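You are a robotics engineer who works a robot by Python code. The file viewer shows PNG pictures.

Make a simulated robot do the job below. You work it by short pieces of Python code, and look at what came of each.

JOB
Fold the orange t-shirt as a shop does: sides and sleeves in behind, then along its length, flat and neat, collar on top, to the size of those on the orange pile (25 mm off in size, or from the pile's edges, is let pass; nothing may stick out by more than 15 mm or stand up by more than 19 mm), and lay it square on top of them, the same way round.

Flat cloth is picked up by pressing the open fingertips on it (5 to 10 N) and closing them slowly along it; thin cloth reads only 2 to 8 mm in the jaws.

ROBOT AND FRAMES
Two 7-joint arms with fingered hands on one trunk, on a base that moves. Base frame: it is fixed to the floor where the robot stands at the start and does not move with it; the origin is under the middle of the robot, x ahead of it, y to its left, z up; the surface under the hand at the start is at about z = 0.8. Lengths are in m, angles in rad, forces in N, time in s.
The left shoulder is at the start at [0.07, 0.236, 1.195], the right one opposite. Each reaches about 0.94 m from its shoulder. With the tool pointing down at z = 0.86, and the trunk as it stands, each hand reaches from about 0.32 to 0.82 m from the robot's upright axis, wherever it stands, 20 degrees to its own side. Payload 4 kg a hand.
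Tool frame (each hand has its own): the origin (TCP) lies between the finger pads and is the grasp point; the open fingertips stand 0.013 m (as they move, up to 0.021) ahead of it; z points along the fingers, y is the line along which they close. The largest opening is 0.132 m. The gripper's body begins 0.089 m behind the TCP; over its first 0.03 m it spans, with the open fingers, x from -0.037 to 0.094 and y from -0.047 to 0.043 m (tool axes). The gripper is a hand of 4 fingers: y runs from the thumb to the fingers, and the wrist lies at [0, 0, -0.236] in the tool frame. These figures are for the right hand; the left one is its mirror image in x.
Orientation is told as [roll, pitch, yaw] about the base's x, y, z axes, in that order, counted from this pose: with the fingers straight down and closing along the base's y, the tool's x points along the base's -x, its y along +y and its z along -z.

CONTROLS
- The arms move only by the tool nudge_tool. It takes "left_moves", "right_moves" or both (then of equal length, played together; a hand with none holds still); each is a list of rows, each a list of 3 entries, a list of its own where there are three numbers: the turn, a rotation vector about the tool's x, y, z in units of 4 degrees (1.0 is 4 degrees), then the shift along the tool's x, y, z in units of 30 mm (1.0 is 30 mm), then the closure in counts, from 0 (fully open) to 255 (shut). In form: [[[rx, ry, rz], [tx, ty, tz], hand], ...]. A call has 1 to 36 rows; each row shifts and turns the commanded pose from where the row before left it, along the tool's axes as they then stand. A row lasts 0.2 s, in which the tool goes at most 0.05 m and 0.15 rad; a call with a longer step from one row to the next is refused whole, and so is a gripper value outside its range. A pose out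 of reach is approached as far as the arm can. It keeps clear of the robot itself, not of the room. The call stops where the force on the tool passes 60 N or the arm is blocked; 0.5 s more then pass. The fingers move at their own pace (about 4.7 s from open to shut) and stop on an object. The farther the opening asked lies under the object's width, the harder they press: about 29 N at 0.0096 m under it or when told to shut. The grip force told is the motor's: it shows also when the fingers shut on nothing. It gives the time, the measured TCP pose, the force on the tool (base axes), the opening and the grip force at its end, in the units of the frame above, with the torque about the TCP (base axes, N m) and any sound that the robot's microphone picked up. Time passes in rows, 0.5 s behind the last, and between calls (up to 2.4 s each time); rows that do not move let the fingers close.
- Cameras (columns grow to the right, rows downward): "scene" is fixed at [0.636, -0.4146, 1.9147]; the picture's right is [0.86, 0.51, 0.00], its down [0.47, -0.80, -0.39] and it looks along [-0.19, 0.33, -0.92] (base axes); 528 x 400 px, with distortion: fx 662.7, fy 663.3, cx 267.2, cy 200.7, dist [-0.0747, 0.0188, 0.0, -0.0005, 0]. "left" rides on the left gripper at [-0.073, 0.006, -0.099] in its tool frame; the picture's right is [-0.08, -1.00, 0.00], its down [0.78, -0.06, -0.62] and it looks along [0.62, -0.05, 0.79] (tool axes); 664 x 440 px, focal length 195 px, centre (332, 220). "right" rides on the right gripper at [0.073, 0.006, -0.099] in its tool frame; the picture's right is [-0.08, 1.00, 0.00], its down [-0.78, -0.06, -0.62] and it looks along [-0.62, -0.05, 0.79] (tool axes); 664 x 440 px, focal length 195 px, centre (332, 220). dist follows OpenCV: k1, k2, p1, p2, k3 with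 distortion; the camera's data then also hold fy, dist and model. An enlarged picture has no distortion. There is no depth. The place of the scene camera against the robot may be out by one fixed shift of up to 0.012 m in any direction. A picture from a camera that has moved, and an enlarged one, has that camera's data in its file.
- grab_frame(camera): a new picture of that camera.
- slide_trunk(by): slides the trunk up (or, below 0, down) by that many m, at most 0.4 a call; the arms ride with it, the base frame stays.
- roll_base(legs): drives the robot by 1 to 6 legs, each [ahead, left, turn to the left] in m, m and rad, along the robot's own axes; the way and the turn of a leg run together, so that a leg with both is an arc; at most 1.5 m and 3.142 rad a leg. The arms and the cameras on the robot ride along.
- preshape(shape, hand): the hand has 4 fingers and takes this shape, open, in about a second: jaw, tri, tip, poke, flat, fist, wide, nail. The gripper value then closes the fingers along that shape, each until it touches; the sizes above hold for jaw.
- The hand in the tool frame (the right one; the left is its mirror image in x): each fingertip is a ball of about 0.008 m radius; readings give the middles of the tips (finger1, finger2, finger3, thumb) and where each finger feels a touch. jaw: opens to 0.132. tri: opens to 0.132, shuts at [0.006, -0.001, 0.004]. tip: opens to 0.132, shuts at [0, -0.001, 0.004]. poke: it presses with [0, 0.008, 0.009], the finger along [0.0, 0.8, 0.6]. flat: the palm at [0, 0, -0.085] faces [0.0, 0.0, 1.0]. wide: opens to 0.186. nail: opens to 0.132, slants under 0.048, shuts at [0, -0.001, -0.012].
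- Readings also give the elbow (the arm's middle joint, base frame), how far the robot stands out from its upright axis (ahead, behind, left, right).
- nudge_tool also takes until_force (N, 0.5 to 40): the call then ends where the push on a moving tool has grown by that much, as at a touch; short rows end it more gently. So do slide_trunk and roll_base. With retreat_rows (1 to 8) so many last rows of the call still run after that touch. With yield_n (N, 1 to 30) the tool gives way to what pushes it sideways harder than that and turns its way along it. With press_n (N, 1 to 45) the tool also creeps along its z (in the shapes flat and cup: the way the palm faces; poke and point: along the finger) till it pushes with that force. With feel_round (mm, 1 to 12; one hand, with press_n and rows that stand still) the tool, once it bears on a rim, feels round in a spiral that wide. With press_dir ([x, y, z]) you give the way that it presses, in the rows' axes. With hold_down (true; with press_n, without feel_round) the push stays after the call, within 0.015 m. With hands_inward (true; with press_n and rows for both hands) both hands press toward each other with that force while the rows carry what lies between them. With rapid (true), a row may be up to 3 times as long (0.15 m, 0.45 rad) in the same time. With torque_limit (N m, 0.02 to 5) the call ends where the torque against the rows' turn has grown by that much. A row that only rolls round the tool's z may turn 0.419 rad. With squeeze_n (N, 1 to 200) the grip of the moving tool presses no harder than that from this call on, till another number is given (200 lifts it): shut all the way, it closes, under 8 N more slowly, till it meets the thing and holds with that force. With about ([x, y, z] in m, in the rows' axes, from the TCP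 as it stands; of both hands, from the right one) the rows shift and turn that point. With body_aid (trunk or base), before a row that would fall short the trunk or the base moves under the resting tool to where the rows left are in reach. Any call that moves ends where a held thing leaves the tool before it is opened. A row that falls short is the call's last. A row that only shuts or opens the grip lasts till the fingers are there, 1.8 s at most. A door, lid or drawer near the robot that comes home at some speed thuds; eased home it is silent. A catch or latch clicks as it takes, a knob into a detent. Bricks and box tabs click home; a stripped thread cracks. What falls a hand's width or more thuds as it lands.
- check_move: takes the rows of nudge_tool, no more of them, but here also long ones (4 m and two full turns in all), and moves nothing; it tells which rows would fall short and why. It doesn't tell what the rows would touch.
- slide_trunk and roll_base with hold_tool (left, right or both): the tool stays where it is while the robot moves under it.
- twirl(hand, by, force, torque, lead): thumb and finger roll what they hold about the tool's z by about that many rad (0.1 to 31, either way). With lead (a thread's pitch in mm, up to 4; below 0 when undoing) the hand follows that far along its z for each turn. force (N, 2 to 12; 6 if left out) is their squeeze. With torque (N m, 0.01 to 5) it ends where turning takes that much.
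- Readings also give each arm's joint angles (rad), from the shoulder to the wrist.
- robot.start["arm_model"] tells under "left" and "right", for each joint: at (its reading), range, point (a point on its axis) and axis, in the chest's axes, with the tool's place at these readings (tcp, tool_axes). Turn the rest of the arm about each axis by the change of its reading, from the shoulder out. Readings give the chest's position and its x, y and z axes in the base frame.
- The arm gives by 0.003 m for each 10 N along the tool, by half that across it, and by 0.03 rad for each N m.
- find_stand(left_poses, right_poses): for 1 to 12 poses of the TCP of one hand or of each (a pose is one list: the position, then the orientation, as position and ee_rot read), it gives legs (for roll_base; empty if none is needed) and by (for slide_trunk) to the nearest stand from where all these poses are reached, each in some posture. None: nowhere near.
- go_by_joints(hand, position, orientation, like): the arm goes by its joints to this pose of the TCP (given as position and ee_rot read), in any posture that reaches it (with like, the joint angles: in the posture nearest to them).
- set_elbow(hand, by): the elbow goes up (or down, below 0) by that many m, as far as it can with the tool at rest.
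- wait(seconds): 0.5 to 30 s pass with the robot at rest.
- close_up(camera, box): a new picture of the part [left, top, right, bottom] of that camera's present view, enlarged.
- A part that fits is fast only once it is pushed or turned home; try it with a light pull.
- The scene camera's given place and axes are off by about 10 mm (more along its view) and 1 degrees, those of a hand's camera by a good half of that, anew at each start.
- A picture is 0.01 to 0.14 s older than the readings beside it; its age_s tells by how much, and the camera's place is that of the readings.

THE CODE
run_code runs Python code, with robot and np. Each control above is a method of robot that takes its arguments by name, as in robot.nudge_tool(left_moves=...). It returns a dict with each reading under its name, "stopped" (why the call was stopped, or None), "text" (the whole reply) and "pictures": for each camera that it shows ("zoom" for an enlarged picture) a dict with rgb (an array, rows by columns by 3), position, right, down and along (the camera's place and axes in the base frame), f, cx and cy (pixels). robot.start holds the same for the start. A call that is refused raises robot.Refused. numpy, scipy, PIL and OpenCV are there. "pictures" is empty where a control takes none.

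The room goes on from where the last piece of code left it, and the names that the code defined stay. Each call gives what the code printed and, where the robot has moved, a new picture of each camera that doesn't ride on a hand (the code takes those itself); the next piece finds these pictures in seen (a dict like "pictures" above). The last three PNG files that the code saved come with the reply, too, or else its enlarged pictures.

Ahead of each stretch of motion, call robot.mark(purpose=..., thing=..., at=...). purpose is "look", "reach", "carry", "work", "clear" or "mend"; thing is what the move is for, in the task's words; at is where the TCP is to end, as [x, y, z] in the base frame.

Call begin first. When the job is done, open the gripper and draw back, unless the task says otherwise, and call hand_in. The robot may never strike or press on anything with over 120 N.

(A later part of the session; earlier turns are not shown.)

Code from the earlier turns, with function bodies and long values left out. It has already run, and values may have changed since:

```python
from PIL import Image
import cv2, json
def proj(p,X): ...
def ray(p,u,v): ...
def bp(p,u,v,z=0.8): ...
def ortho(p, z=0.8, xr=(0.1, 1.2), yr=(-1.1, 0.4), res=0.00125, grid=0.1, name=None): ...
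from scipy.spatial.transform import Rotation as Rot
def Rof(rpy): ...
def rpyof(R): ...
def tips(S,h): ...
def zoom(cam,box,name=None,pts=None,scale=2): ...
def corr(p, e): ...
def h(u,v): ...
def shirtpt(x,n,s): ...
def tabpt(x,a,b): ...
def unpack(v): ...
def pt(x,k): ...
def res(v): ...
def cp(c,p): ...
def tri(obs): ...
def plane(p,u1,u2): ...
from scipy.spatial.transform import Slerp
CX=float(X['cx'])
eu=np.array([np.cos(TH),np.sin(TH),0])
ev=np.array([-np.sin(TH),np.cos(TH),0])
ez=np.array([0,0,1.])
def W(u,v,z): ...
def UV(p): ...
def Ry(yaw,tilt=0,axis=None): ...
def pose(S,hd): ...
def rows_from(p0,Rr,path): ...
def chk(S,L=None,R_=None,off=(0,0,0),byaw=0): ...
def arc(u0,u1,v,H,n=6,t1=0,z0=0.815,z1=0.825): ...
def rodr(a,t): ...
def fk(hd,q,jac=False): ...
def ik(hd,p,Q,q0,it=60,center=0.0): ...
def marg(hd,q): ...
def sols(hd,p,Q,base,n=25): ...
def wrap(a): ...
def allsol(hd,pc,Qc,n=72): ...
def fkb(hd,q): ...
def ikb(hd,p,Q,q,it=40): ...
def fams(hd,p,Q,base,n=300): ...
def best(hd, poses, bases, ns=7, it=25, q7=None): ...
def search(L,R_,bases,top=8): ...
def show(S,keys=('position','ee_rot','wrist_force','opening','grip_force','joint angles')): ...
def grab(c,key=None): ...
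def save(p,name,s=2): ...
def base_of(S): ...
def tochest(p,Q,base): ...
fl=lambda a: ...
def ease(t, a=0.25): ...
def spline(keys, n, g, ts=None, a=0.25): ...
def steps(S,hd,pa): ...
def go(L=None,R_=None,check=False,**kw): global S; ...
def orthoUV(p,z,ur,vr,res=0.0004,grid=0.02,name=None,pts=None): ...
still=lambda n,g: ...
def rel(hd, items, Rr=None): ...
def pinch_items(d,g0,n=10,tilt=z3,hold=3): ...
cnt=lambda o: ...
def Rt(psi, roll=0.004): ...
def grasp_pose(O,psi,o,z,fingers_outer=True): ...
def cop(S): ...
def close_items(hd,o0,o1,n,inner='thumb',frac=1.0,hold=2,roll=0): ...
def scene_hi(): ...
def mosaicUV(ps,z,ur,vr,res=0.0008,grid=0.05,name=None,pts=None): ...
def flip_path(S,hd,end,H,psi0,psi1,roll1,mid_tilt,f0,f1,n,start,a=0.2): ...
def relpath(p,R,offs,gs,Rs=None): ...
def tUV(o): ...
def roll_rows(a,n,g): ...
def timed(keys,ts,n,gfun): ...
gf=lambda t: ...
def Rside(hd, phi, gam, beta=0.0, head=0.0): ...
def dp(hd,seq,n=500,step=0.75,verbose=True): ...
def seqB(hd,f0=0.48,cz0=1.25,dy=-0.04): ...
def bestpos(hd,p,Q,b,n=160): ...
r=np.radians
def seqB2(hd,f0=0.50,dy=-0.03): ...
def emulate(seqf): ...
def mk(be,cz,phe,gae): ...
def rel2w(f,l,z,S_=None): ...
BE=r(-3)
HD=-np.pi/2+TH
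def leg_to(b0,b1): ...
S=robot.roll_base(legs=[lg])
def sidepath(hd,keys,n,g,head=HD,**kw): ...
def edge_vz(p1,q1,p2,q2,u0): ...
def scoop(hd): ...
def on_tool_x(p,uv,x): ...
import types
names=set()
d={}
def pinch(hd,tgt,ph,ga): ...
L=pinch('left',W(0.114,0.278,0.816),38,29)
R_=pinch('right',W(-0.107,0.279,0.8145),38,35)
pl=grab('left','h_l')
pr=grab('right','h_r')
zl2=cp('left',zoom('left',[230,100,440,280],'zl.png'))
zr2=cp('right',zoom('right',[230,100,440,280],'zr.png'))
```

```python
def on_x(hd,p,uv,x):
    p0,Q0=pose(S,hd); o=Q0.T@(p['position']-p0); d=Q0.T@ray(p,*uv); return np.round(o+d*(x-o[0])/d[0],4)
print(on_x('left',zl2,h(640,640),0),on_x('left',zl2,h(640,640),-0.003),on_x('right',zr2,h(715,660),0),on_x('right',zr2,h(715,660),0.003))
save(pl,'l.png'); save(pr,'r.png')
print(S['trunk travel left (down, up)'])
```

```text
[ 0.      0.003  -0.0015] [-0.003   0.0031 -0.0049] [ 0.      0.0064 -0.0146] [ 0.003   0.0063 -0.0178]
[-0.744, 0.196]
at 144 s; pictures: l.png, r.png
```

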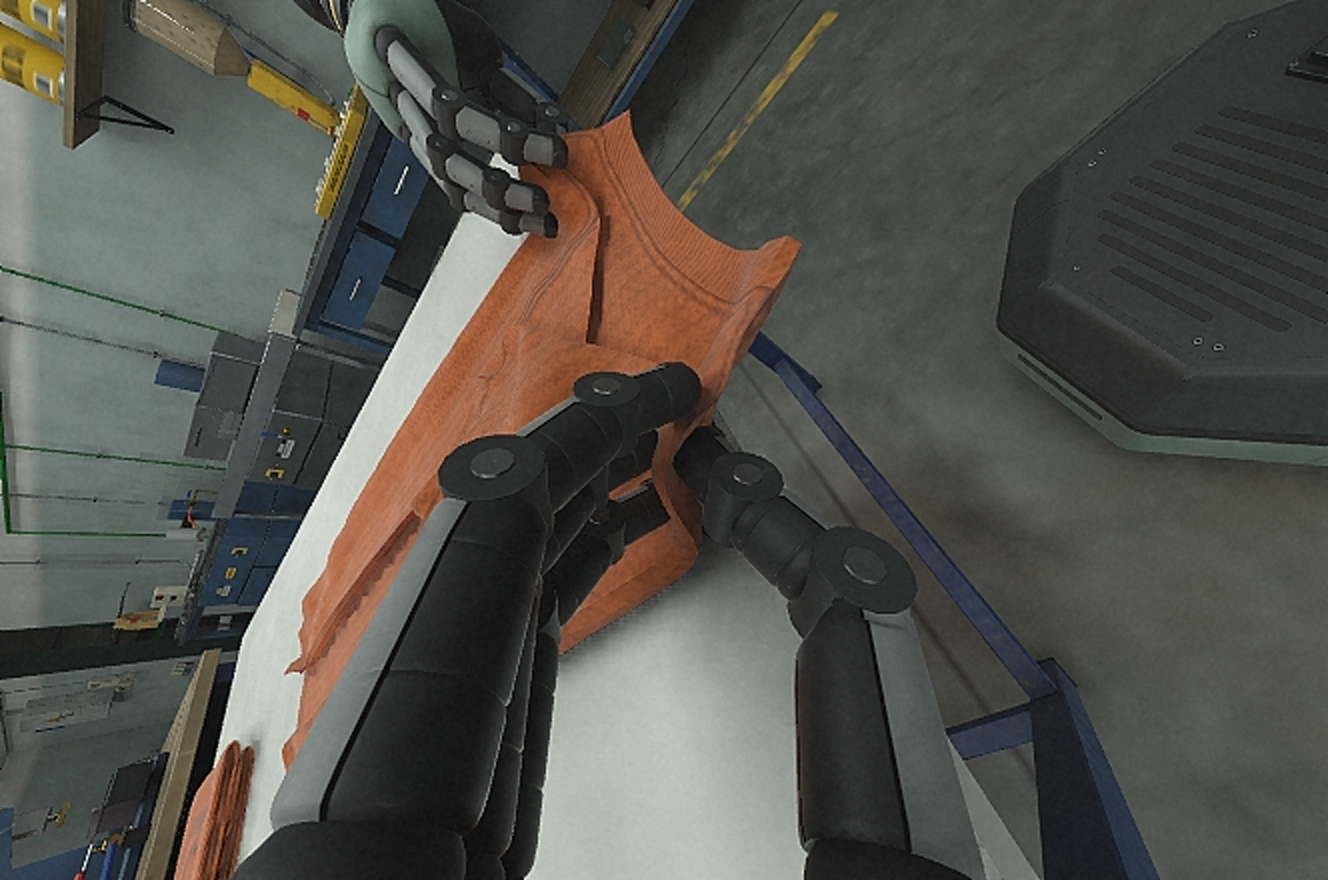

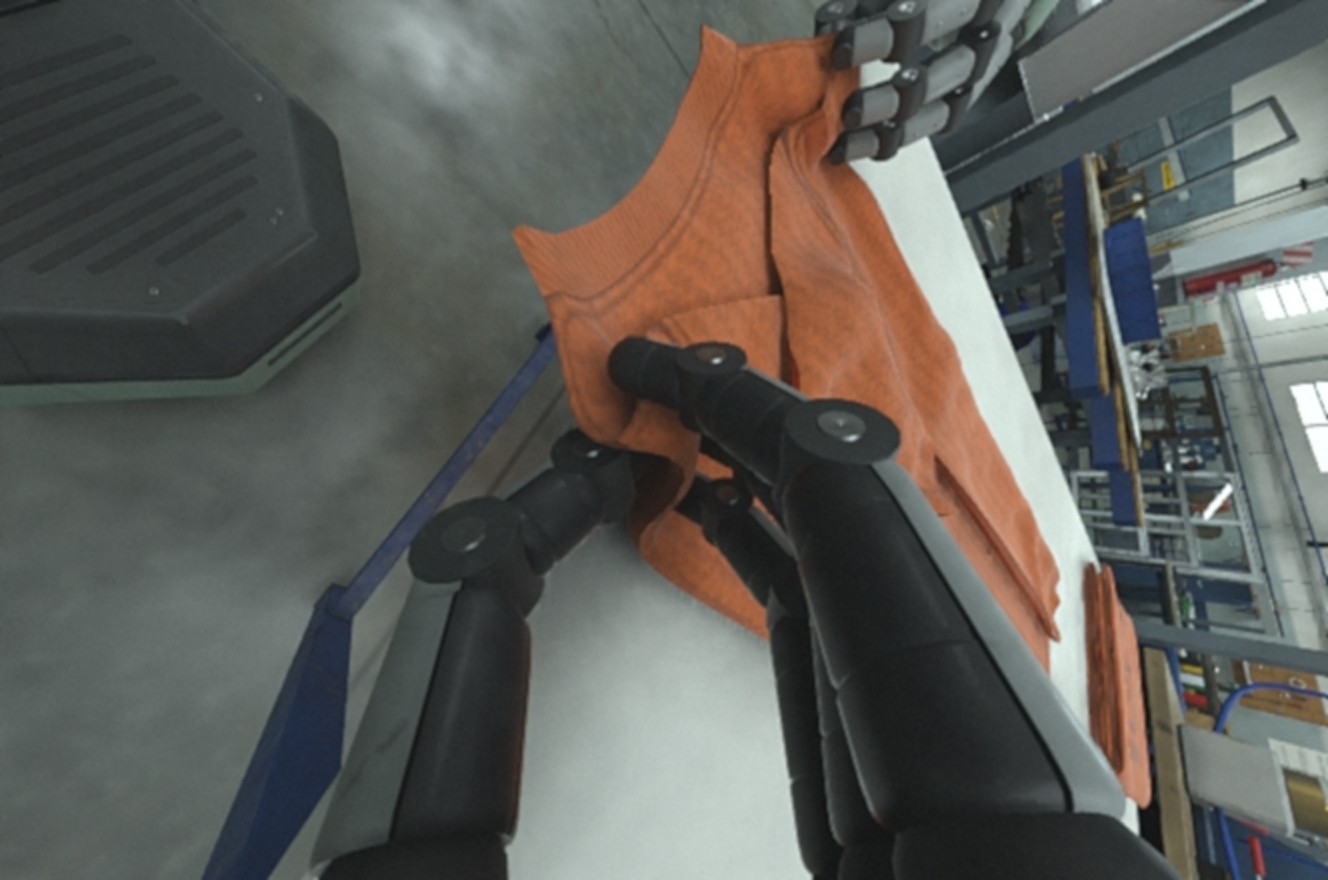

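```python
a=cp('right',zoom('right',[370,0,500,100],'a.png')); b=cp('scene',zoom('scene',[445,95,528,160],'b.png')); c=cp('left',zoom('left',[300,190,390,280],'c.png'))
for nm,p in(('a',a),('b',b),('c',c)):
    im=cv2.resize(p['rgb'],None,fx=2,fy=2,interpolation=cv2.INTER_CUBIC); im=np.clip((im/255.)**0.7*255,0,255).astype(np.uint8).copy()
    p0,Q0=pose(S,'left')
    for zt,col in((0.006,(0,255,0)),(-0.004,(0,255,255)),(-0.014,(255,0,255))):
        uv,z=proj(p,np.array([p0+Q0@np.array([x,y,zt]) for x,y in((-0.023,-0.009),(-0.012,-0.006),(0,-0.002),(0.012,-0.005),(0.023,-0.008))]))
        for u,v in uv: cv2.circle(im,(int(2*u+1),int(2*v+1)),3,col,-1)
    Image.fromarray(im).save(nm+'.png')
```

```text
at 144 s; pictures: a.png, b.png, c.png
```

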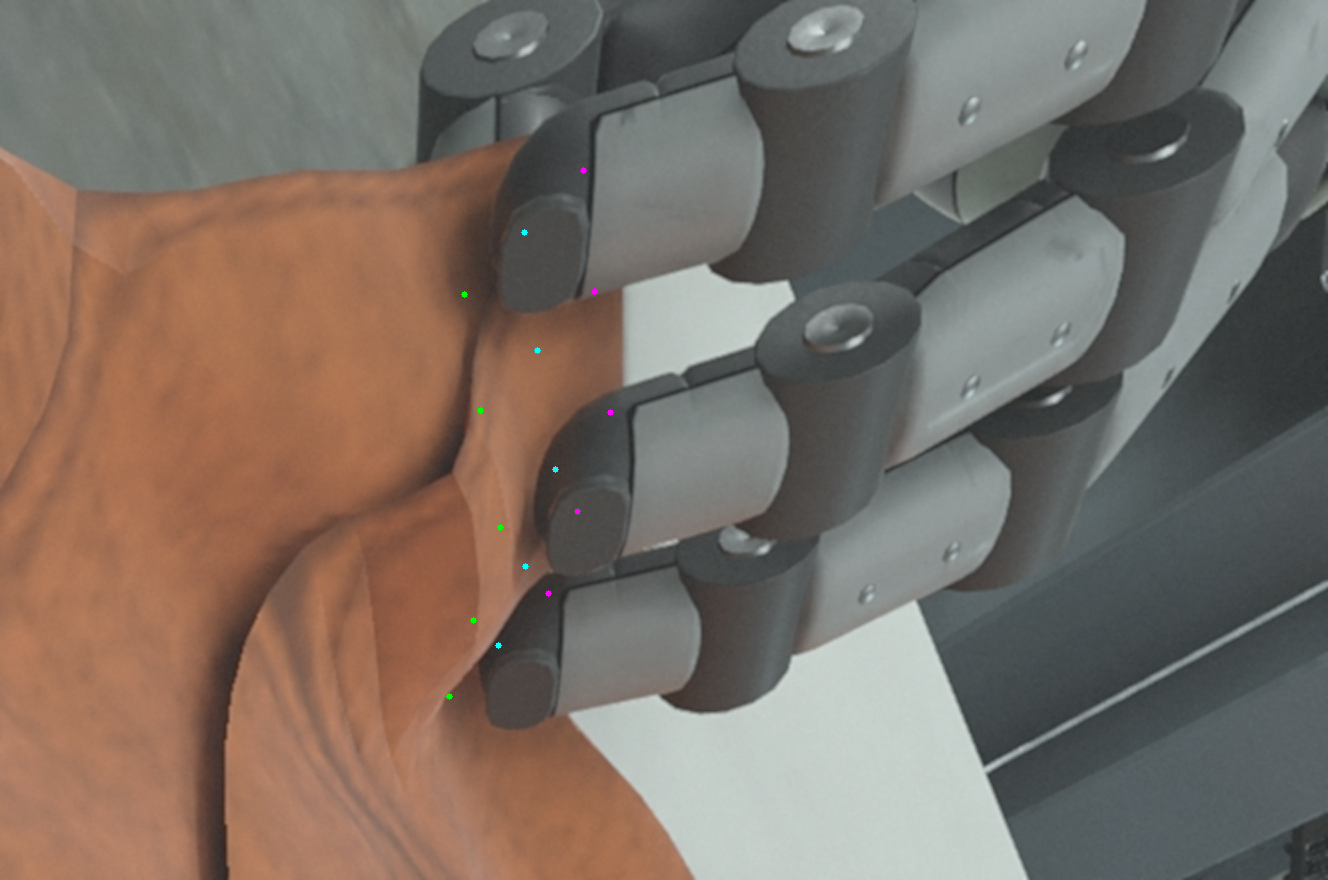

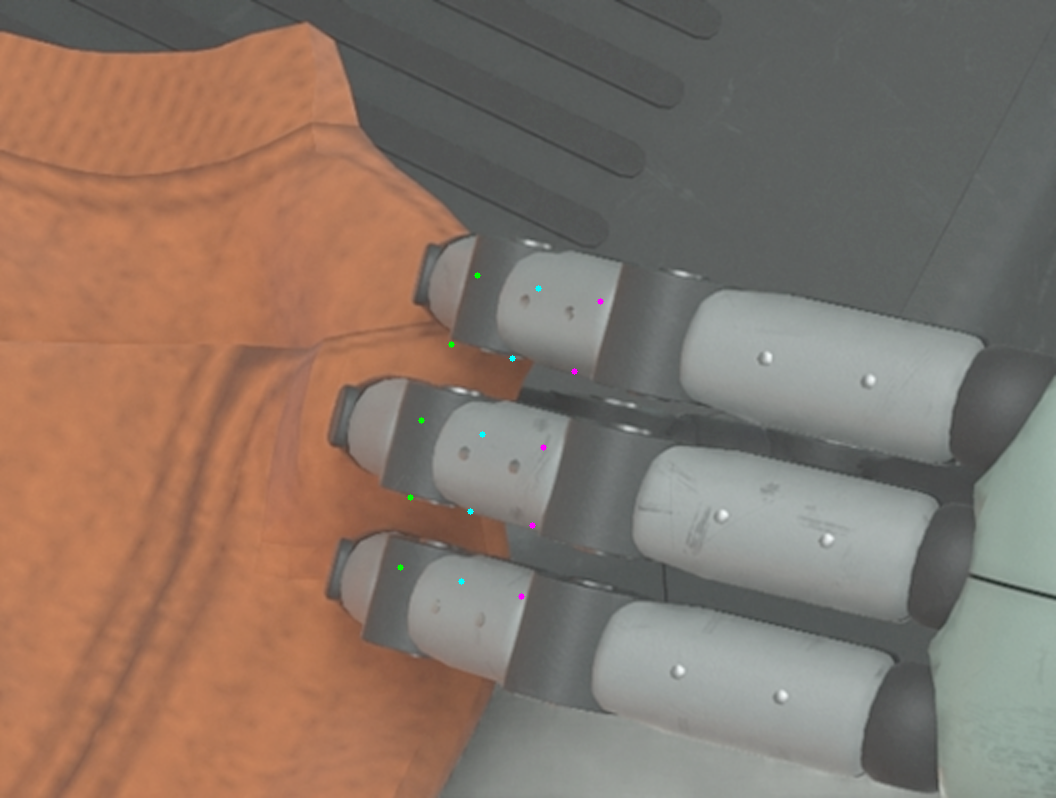

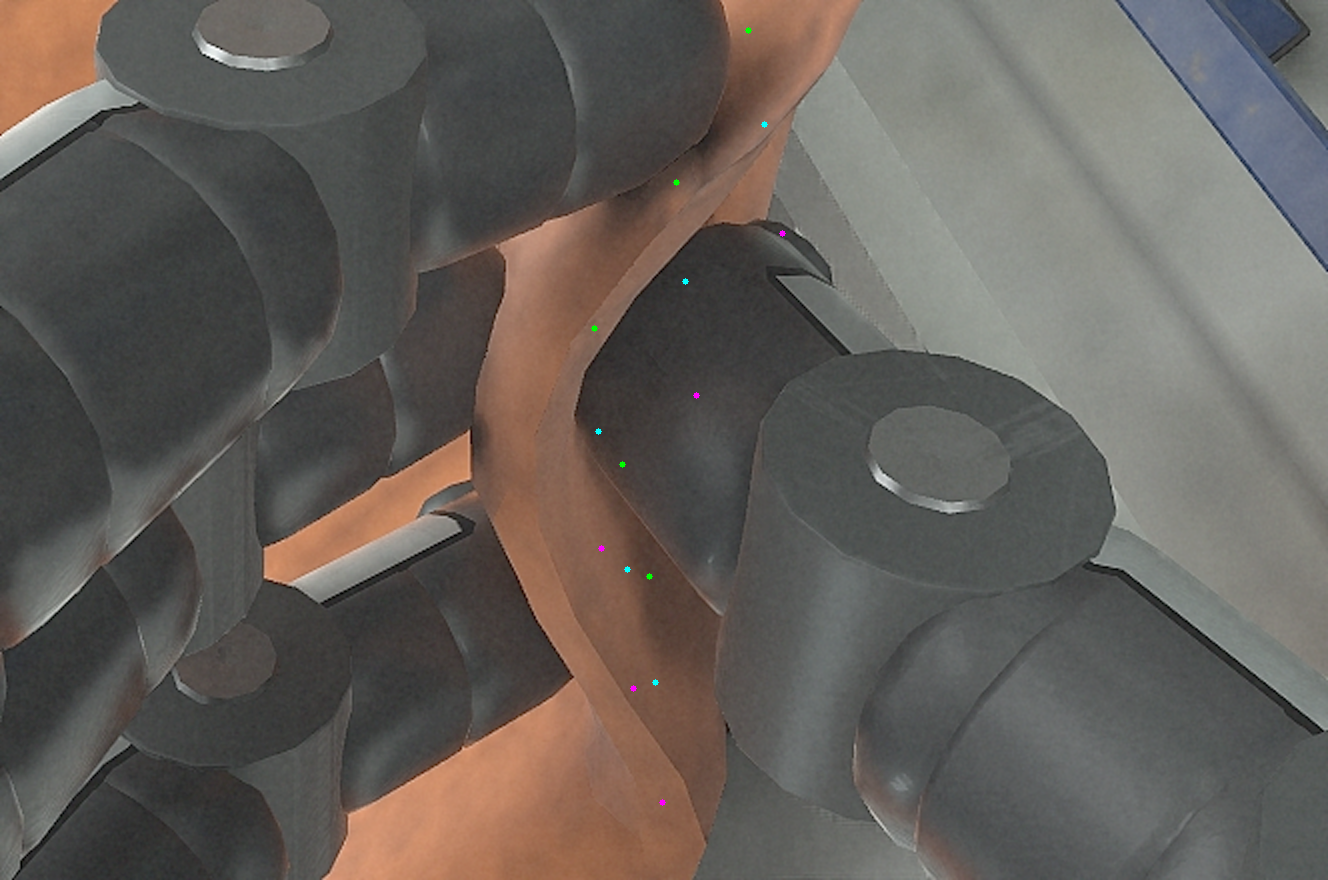

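```python
L=sidepath('left',[(W(0.118,0.268,0.89),42,16),(W(0.121,0.258,0.97),52,5),(W(0.121,0.245,1.06),62,0)],13,255,a=0.3)
R_=sidepath('right',[(W(-0.109,0.268,0.89),42,18),(W(-0.112,0.258,0.97),52,6),(W(-0.112,0.245,1.06),62,0)],13,255,a=0.3)
go(L,R_,check=True)
robot.mark(purpose='carry',thing='orange t-shirt',at=fl(L[-1][0]))
go(L,R_)
pl=grab('left','i_l'); pr=grab('right','i_r'); save(pl,'l.png'); save(pr,'r.png')
zs=cp('scene',zoom('scene',[200,0,528,250],'zs.png')); cop(S)
```

```text
[(np.float64(0.026), np.float64(0.089)), (np.float64(0.026), np.float64(0.115))]
every row is in reach
t 147.0 stopped None base [0.5796, 0.7894, -1.593] chest [0.5756, 0.7859, 1.2654]
  left uv [0.1197 0.2446 1.0597] {'position': [0.683, 0.241, 1.0597], 'ee_rot': [1.663, -1.079, 1.435], 'wrist_force': [-0.1, -0.3, -0.6], 'opening': 0.0, 'grip_force': 11.9, 'joint angles': [0.813, 0.963, -0.983, 1.559, -0.574, 1.023, 1.899]}
  right uv [-0.1129  0.2453  1.0598] {'position': [0.4505, 0.2485, 1.0598], 'ee_rot': [1.683, 1.08, -1.478], 'wrist_force': [1.2, -1.7, 0.0], 'opening': 0.0, 'grip_force': 12.0, 'joint angles': [0.883, 0.993, -1.141, 1.597, -0.361, 1.018, 2.026]}
  extra {"left joints allow a turn about the tool's z of": [5.934, -1.571], "right joints allow a turn about the tool's z of": [1.571, -5.76]}
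left F tool [ 0.7 -0.   0.1] centre of pressure x,y(+ = fingers) [-0.062 -0.047] [[-0.0223, 0.0007, 0.0048], [0.0002, 0.0097, 0.0066], [0.0226, 0.0019, 0.0047], [-0.0002, -0.0094, 0.0035]] {}
right F tool [-0.9  1.5  1.2] centre of pressure x,y(+ = fingers) [ 0.123 -0.484] [[0.024, -0.0045, 0.0018], [-0.0002, 0.0132, 0.0072], [-0.0233, -0.0016, 0.0041], [0.0002, -0.0064, 0.0045]] {}
at 147 s; pictures: scene, l.png, r.png, zs.png
```

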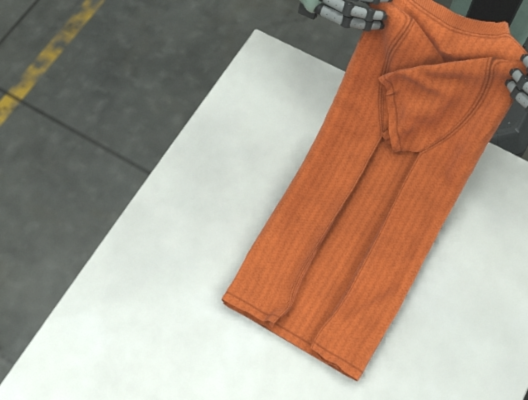

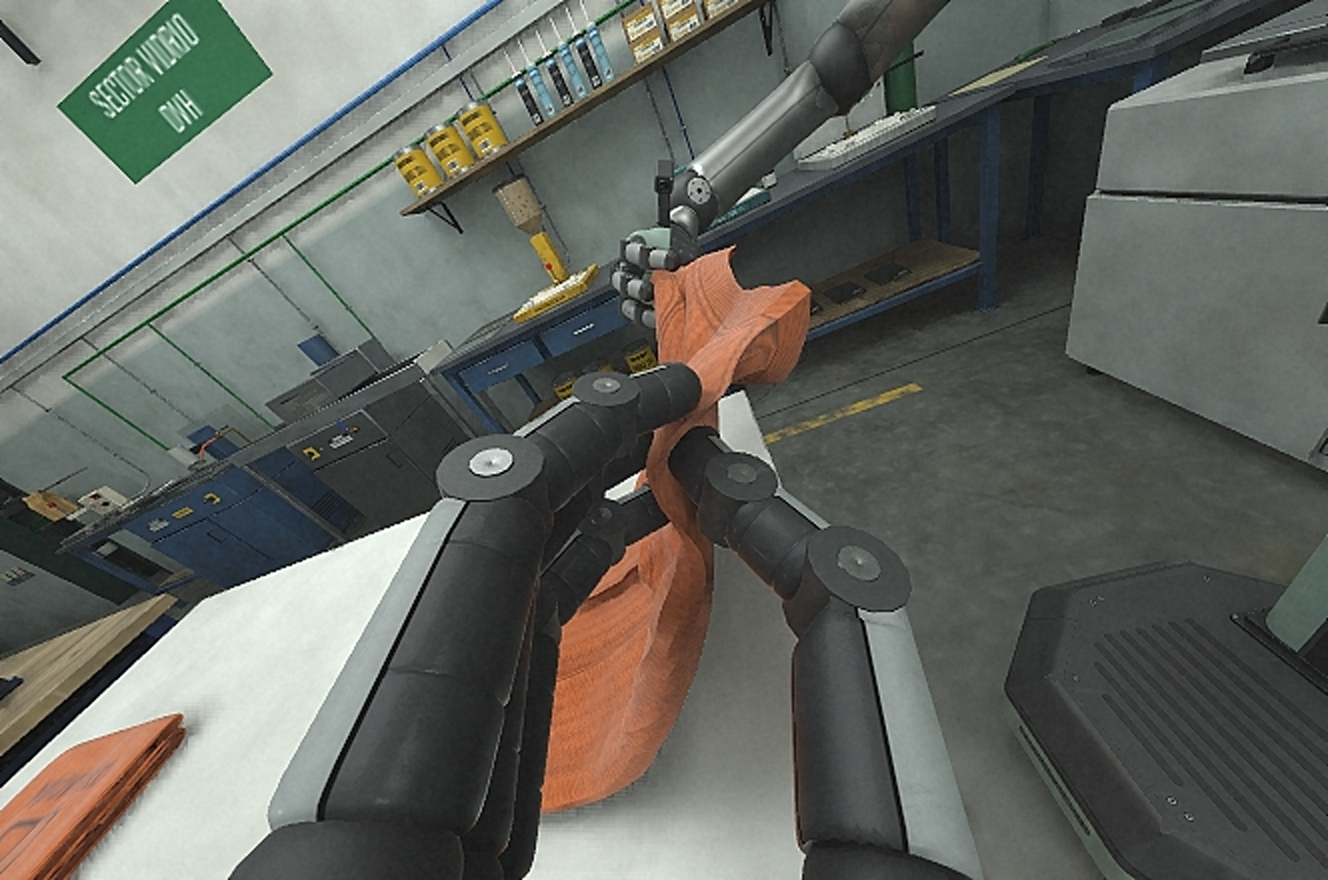

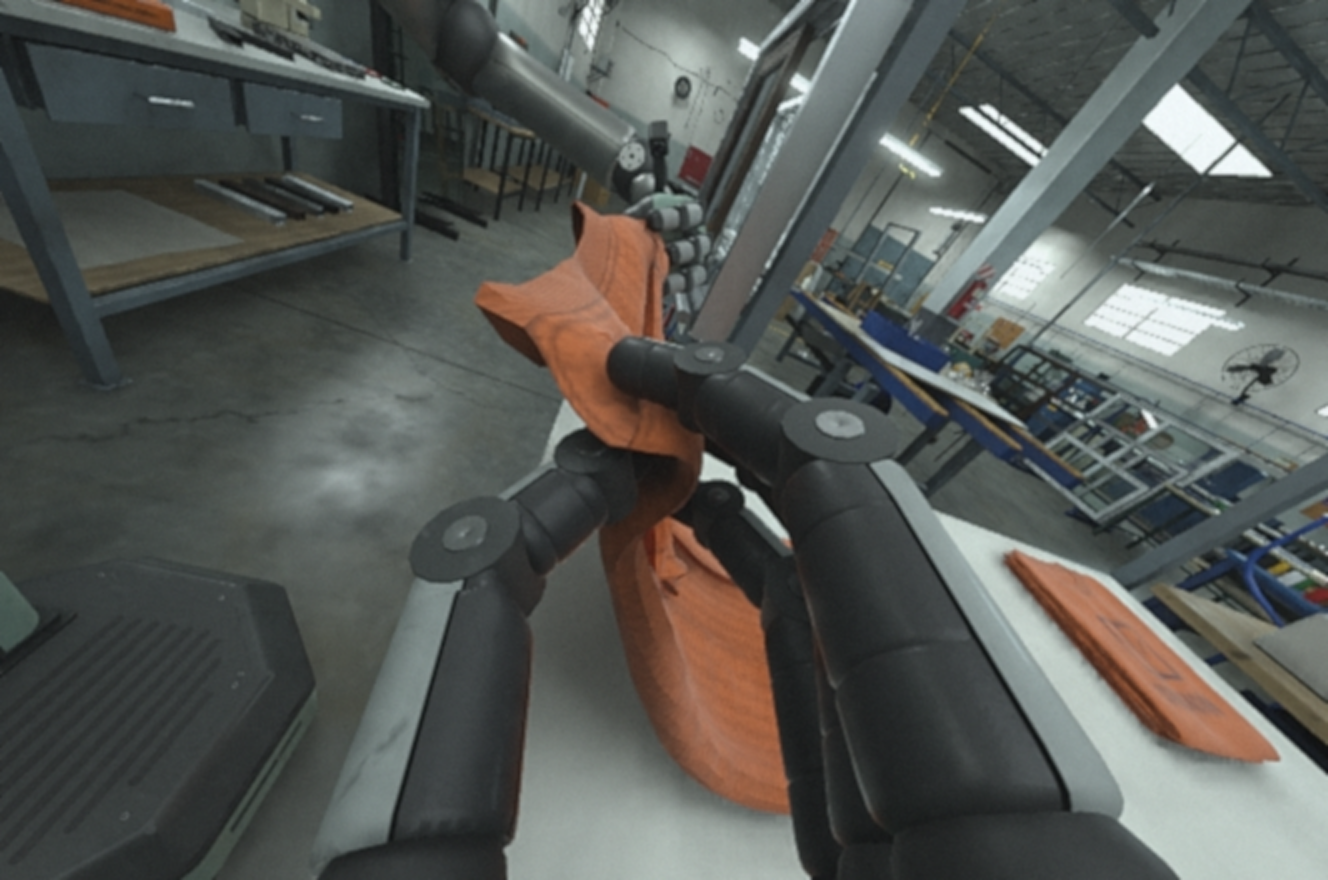

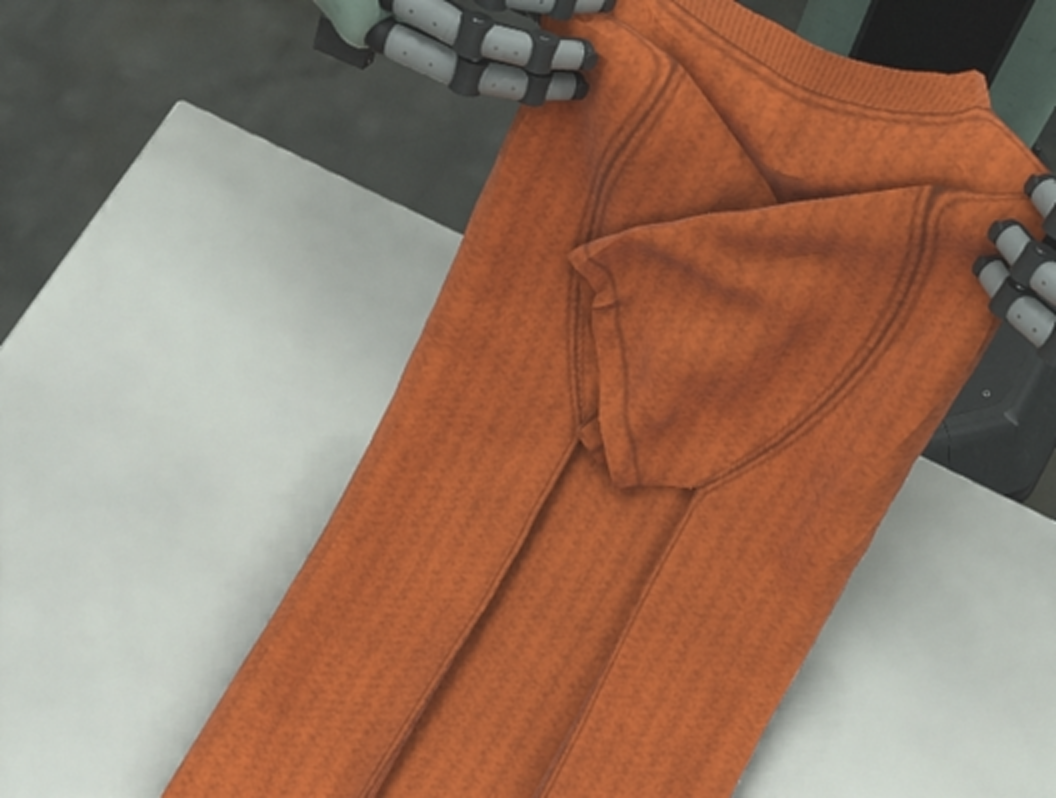

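```python
L=sidepath('left',[(W(0.122,0.228,1.20),72,0),(W(0.123,0.21,1.335),82,0)],12,255,a=0.3)
R_=sidepath('right',[(W(-0.113,0.228,1.20),72,0),(W(-0.114,0.21,1.335),82,0)],12,255,a=0.3)
go(L,R_,check=True)
robot.mark(purpose='carry',thing='orange t-shirt',at=fl(L[-1][0]+ez*0.19))
go(L,R_)
pl=grab('left','j_l'); pr=grab('right','j_r'); save(pl,'l.png'); save(pr,'r.png')
ps=grab('scene'); save(ps,'s.png'); cop(S); print(S['trunk travel left (down, up)'])
```

```text
[(np.float64(0.033), np.float64(0.042)), (np.float64(0.033), np.float64(0.042))]
every row is in reach
t 150.8 stopped None base [0.5796, 0.7894, -1.593] chest [0.5756, 0.7854, 1.265]
  left uv [0.1233 0.2096 1.335 ] {'position': [0.6855, 0.206, 1.335], 'ee_rot': [1.951, -1.422, 1.161], 'wrist_force': [-0.2, -0.2, -0.9], 'opening': 0.0, 'grip_force': 11.9, 'joint angles': [1.164, 0.897, -0.653, 1.585, -0.824, 0.915, 2.674]}
  right uv [-0.1126  0.2099  1.3349] {'position': [0.4498, 0.2131, 1.3349], 'ee_rot': [1.888, 1.427, -1.278], 'wrist_force': [1.2, -1.8, -0.2], 'opening': 0.0, 'grip_force': 12.1, 'joint angles': [1.25, 0.949, -0.84, 1.628, -0.613, 0.923, 2.798]}
  extra {"left joints allow a turn about the tool's z of": [6.283, -0.524], "right joints allow a turn about the tool's z of": [0.524, -6.283]}
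left F tool [0.9 0.1 0.1] centre of pressure x,y(+ = fingers) [-0.15  -0.047] [[-0.0223, 0.0007, 0.0048], [0.0002, 0.0097, 0.0066], [0.0226, 0.0019, 0.0047], [-0.0001, -0.0092, 0.0033]] {}
right F tool [-0.5  1.7  1.2] centre of pressure x,y(+ = fingers) [-0.051 -0.601] [[0.024, -0.0045, 0.0018], [-0.0002, 0.0132, 0.0072], [-0.0233, -0.0016, 0.0041], [0.0002, -0.0064, 0.0045]] {}
[-0.744, 0.196]
at 153 s; pictures: scene, l.png, r.png, s.png
```

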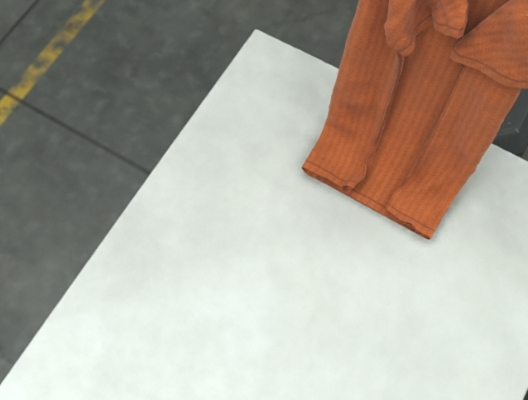

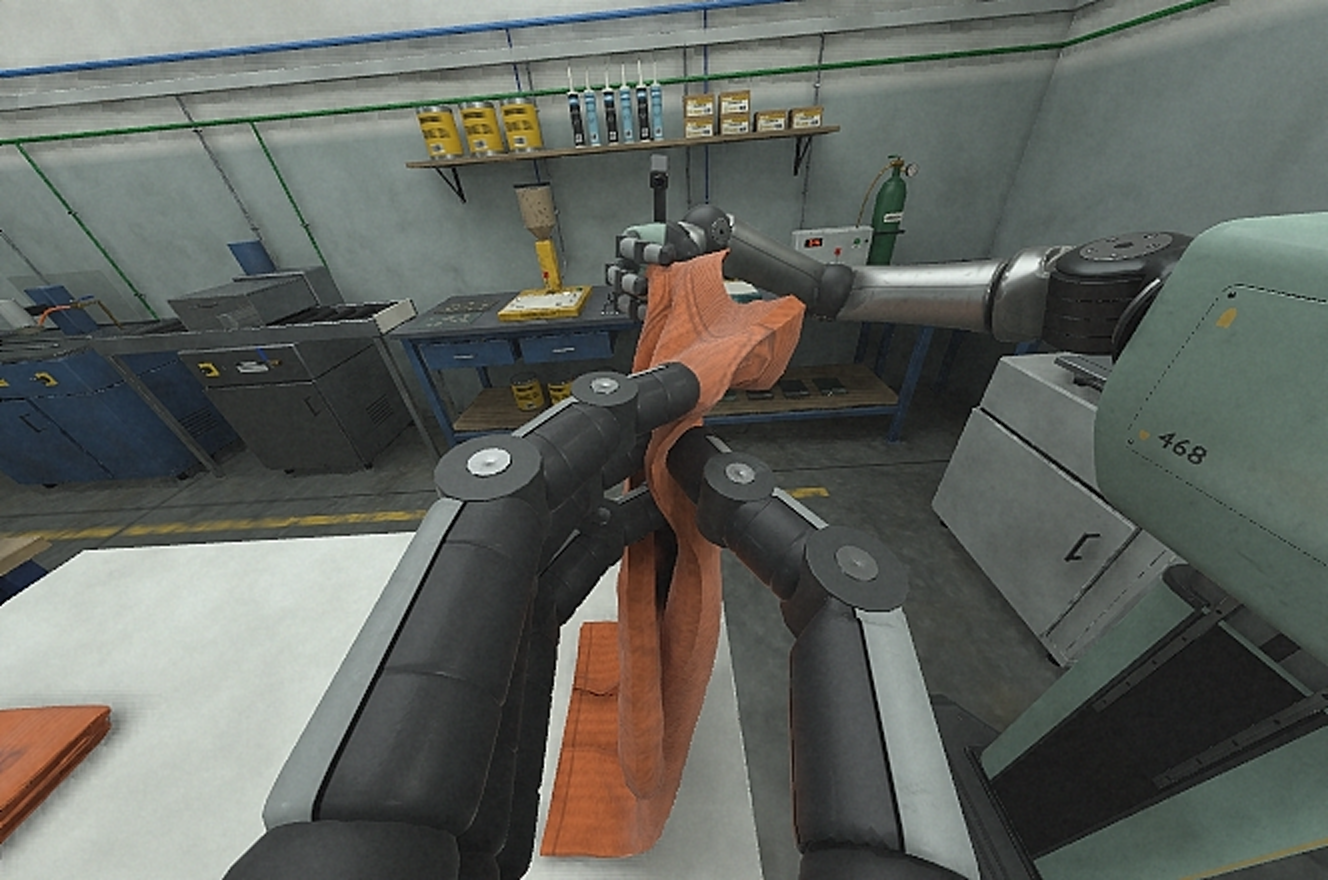

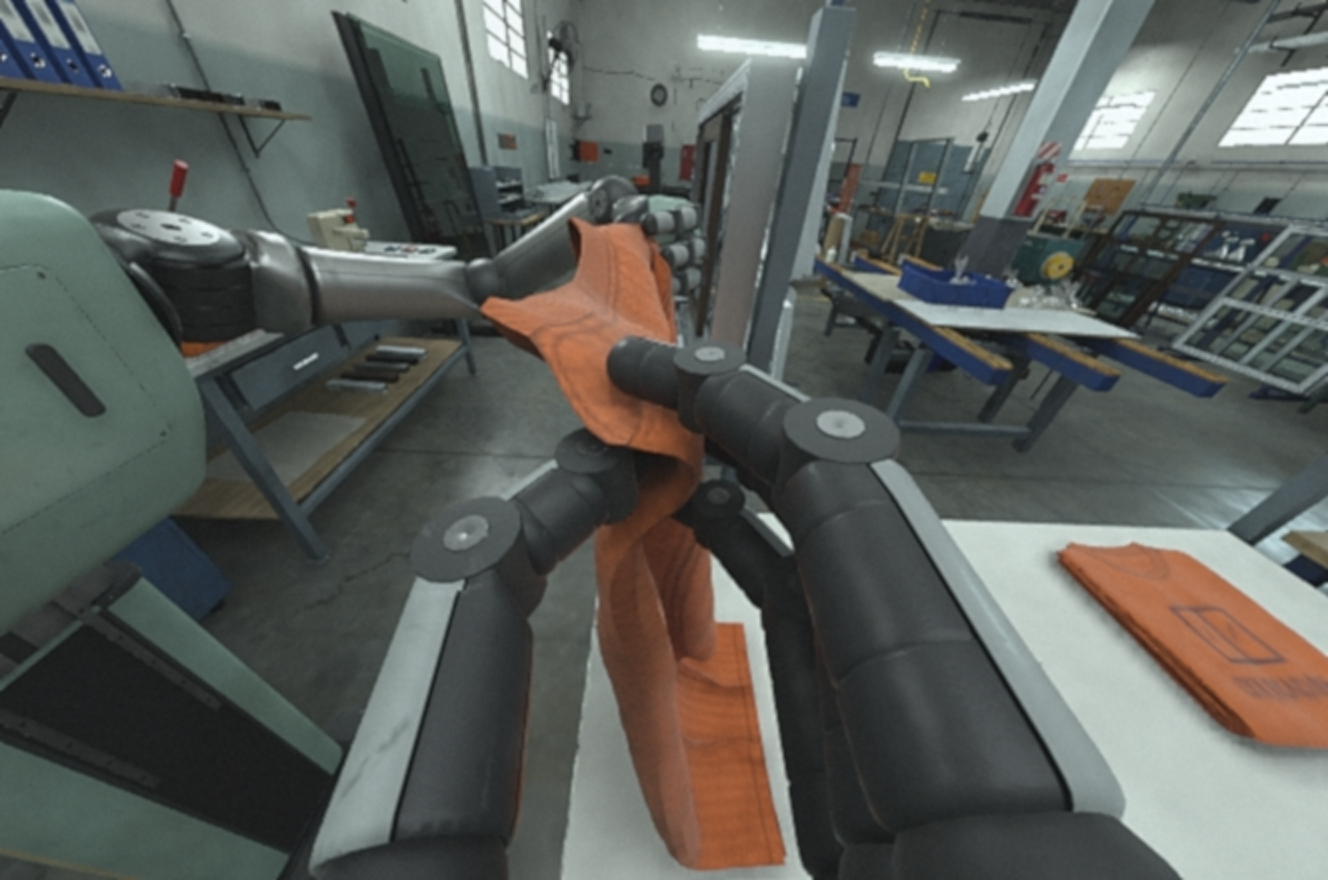

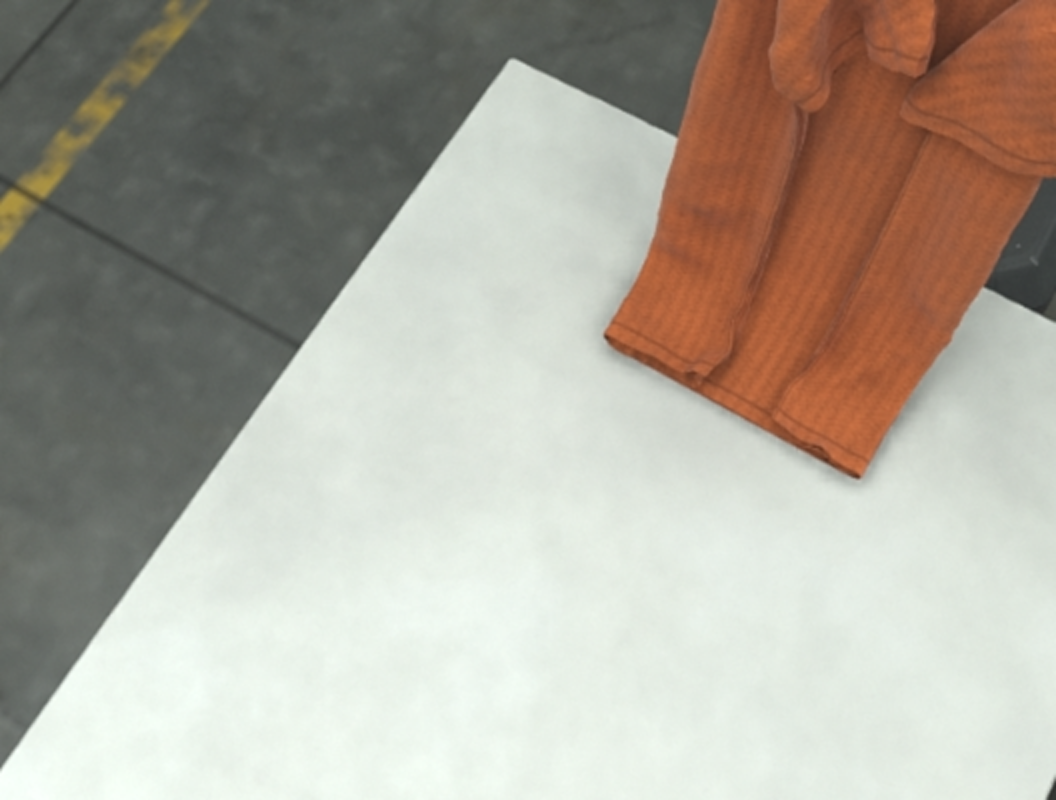

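```python
show(S)
zs=cp('scene',zoom('scene',[280,0,528,188],'zs.png'))
zl3=cp('left',zoom('left',[240,240,420,440],'zl.png')); zr3=cp('right',zoom('right',[250,240,430,440],'zr.png'))
```

```text
t 150.8 stopped None base [0.5796, 0.7894, -1.593] chest [0.5756, 0.7854, 1.265]
  left uv [0.1233 0.2096 1.335 ] {'position': [0.6855, 0.206, 1.335], 'ee_rot': [1.951, -1.422, 1.161], 'wrist_force': [-0.2, -0.2, -0.9], 'opening': 0.0, 'grip_force': 11.9, 'joint angles': [1.164, 0.897, -0.653, 1.585, -0.824, 0.915, 2.674]}
  right uv [-0.1126  0.2099  1.3349] {'position': [0.4498, 0.2131, 1.3349], 'ee_rot': [1.888, 1.427, -1.278], 'wrist_force': [1.2, -1.8, -0.2], 'opening': 0.0, 'grip_force': 12.1, 'joint angles': [1.25, 0.949, -0.84, 1.628, -0.613, 0.923, 2.798]}
  extra {"left joints allow a turn about the tool's z of": [6.283, -0.524], "right joints allow a turn about the tool's z of": [0.524, -6.283]}
at 153 s; pictures: zs.png, zl.png, zr.png
```

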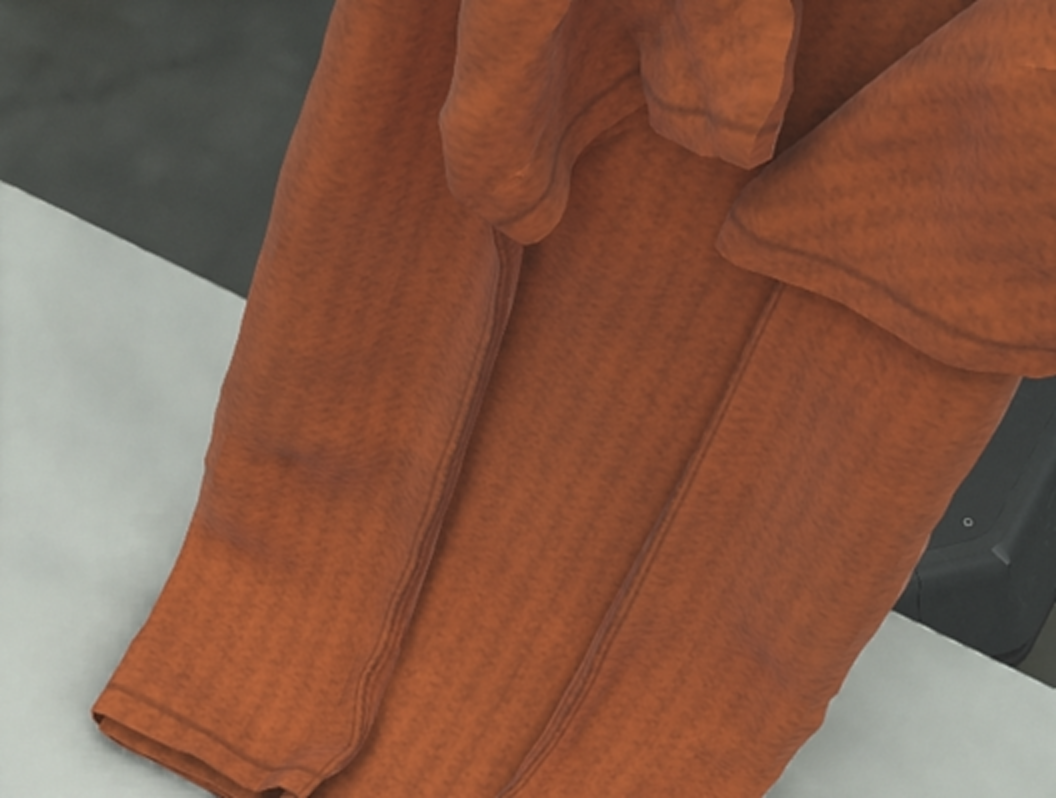

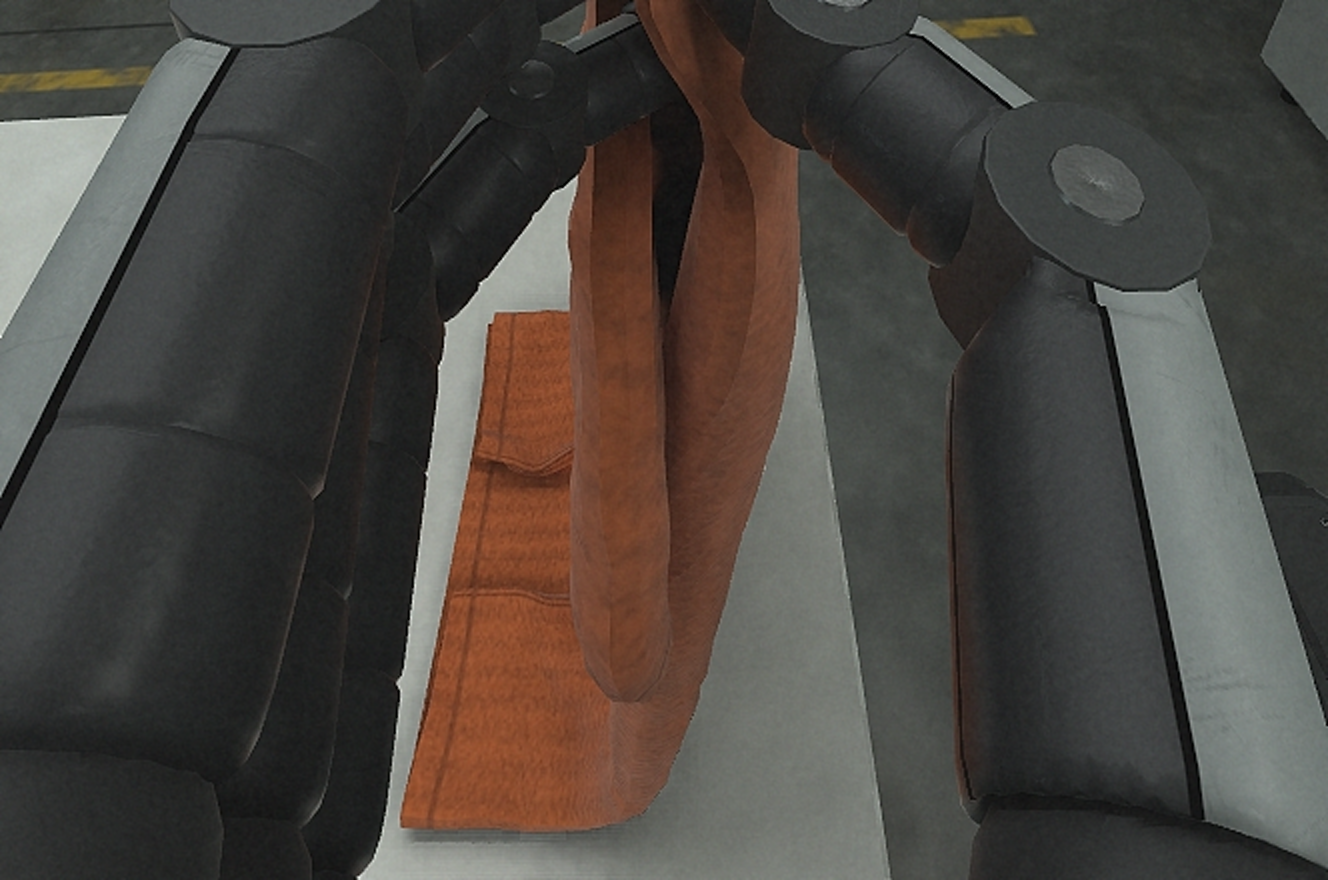

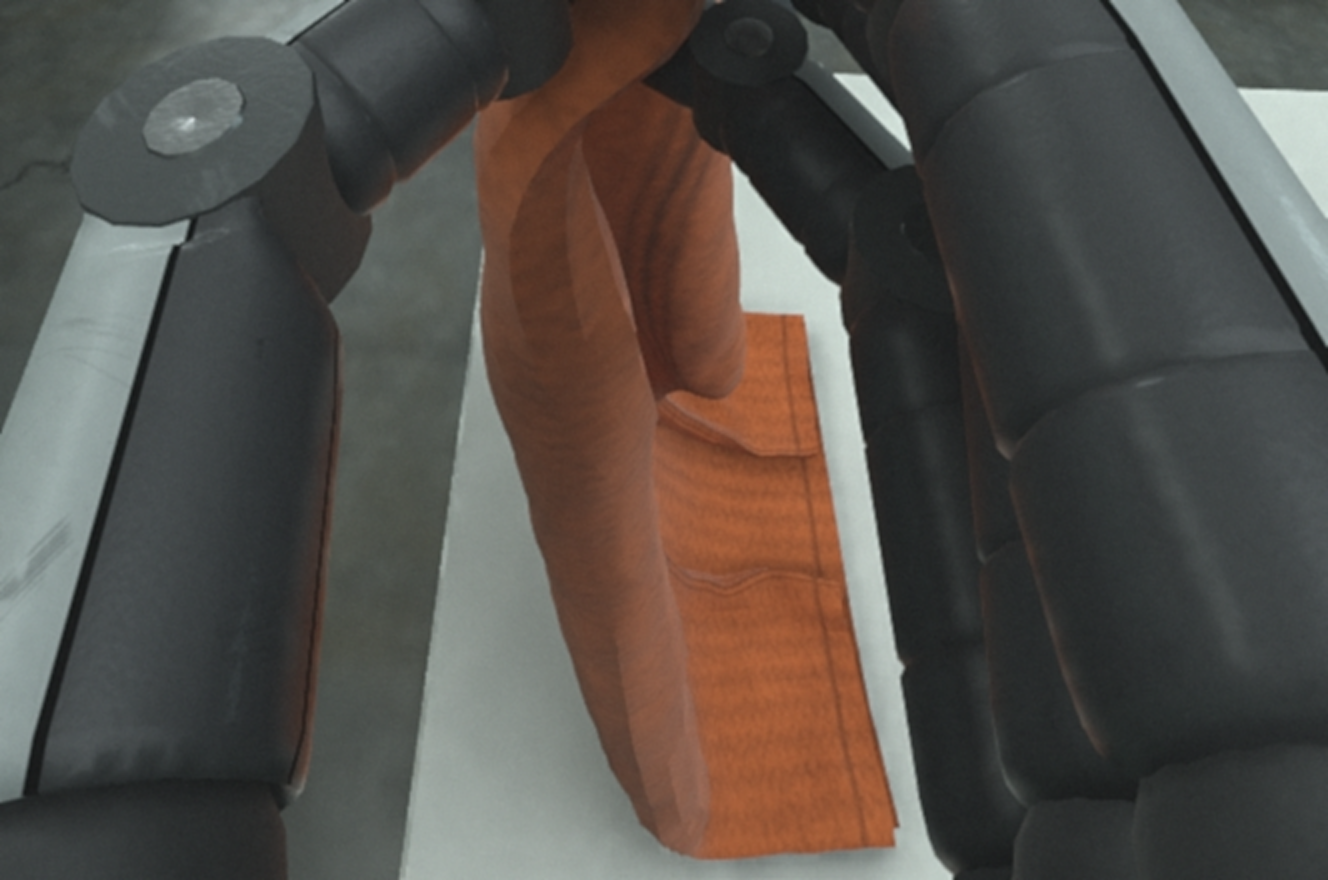

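```python
print('far cuff outer corner',tUV([(zl3,h(625,700)),(zs,h(1045,377))]))
print('far cuff inner corner?',UV(bp(zs,*h(718,252),1.03)))
for vv in(0.17,0.18,0.19,0.20):
    d=ray(zl3,*h(625,700)); t=(vv-UV(zl3['position'])[1])/(d@ev); print(vv,np.round(UV(zl3['position']+t*d),3))
print(UV(zl3['position']),UV(zr3['position']))
for zz in(0.98,1.0,1.02,1.04,1.06,1.08): print(zz,np.round(UV(bp(zl3,*h(625,700),zz)),3),np.round(UV(bp(zs,*h(1045,377),zz)),3))
print('hem corners',tUV([(zl3,h(402,826)),(zr3,h(803,316))]),tUV([(zl3,h(493,313)),(zr3,h(897,845))]))
# front view on the plane v=const
def front(p,vv,ur=(-0.2,0.22),zr_=(0.78,1.25),res=0.0005,name=None):
    us=np.arange(ur[0],ur[1],res); zz=np.arange(zr_[1],zr_[0],-res); U_,Z_=np.meshgrid(us,zz)
    Wd=np.array([CX,0,0])+U_[...,None]*eu+vv*ev+Z_[...,None]*ez
    uv,_=proj(p,Wd); im=cv2.remap(np.ascontiguousarray(p['rgb']),uv[...,0].astype(np.float32),uv[...,1].astype(np.float32),cv2.INTER_CUBIC)
    for x in np.arange(-0.2,0.22,0.05):
        c_=int(round((x-ur[0])/res)); cv2.line(im,(c_,0),(c_,im.shape[0]),(0,255,255),1); cv2.putText(im,f'{x:.2f}',(c_+2,12),0,0.4,(0,0,255),1)
    for y in np.arange(0.8,1.25,0.05):
        c_=int(round((zr_[1]-y)/res)); cv2.line(im,(0,c_),(im.shape[1],c_),(0,255,255),1); cv2.putText(im,f'{y:.2f}',(2,c_-2),0,0.4,(0,0,255),1)
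    if name: Image.fromarray(im).save(name)
front(zs,0.18,name='f.png')
```

```text
far cuff outer corner (array([0.1455, 0.1826, 1.113 ]), [array([  4.7, -18.7]), array([8.1, 8.3])])
far cuff inner corner? [0.0155 0.2386 1.03  ]
0.17 [0.132 0.17  1.021]
0.18 [0.152 0.18  1.11 ]
0.19 [0.172 0.19  1.199]
0.2 [0.192 0.2   1.288]
[0.219  0.2137 1.4092] [-0.2067  0.2138  1.4035]
0.98 [0.123 0.165 0.98 ] [0.146 0.287 0.98 ]
1.0 [0.128 0.168 1.   ] [0.145 0.272 1.   ]
1.02 [0.132 0.17  1.02 ] [0.144 0.256 1.02 ]
1.04 [0.137 0.172 1.04 ] [0.143 0.241 1.04 ]
1.06 [0.141 0.174 1.06 ] [0.141 0.226 1.06 ]
1.08 [0.146 0.177 1.08 ] [0.14  0.211 1.08 ]
hem corners (array([0.1276, 0.0418, 0.7871]), [array([ 9.8, -0.1]), array([ 6.5, -1. ])]) (array([-0.1427,  0.0398,  0.792 ]), [array([5.3, 0.4]), array([ 8.2, -0.6])])
at 153 s; pictures: f.png
```

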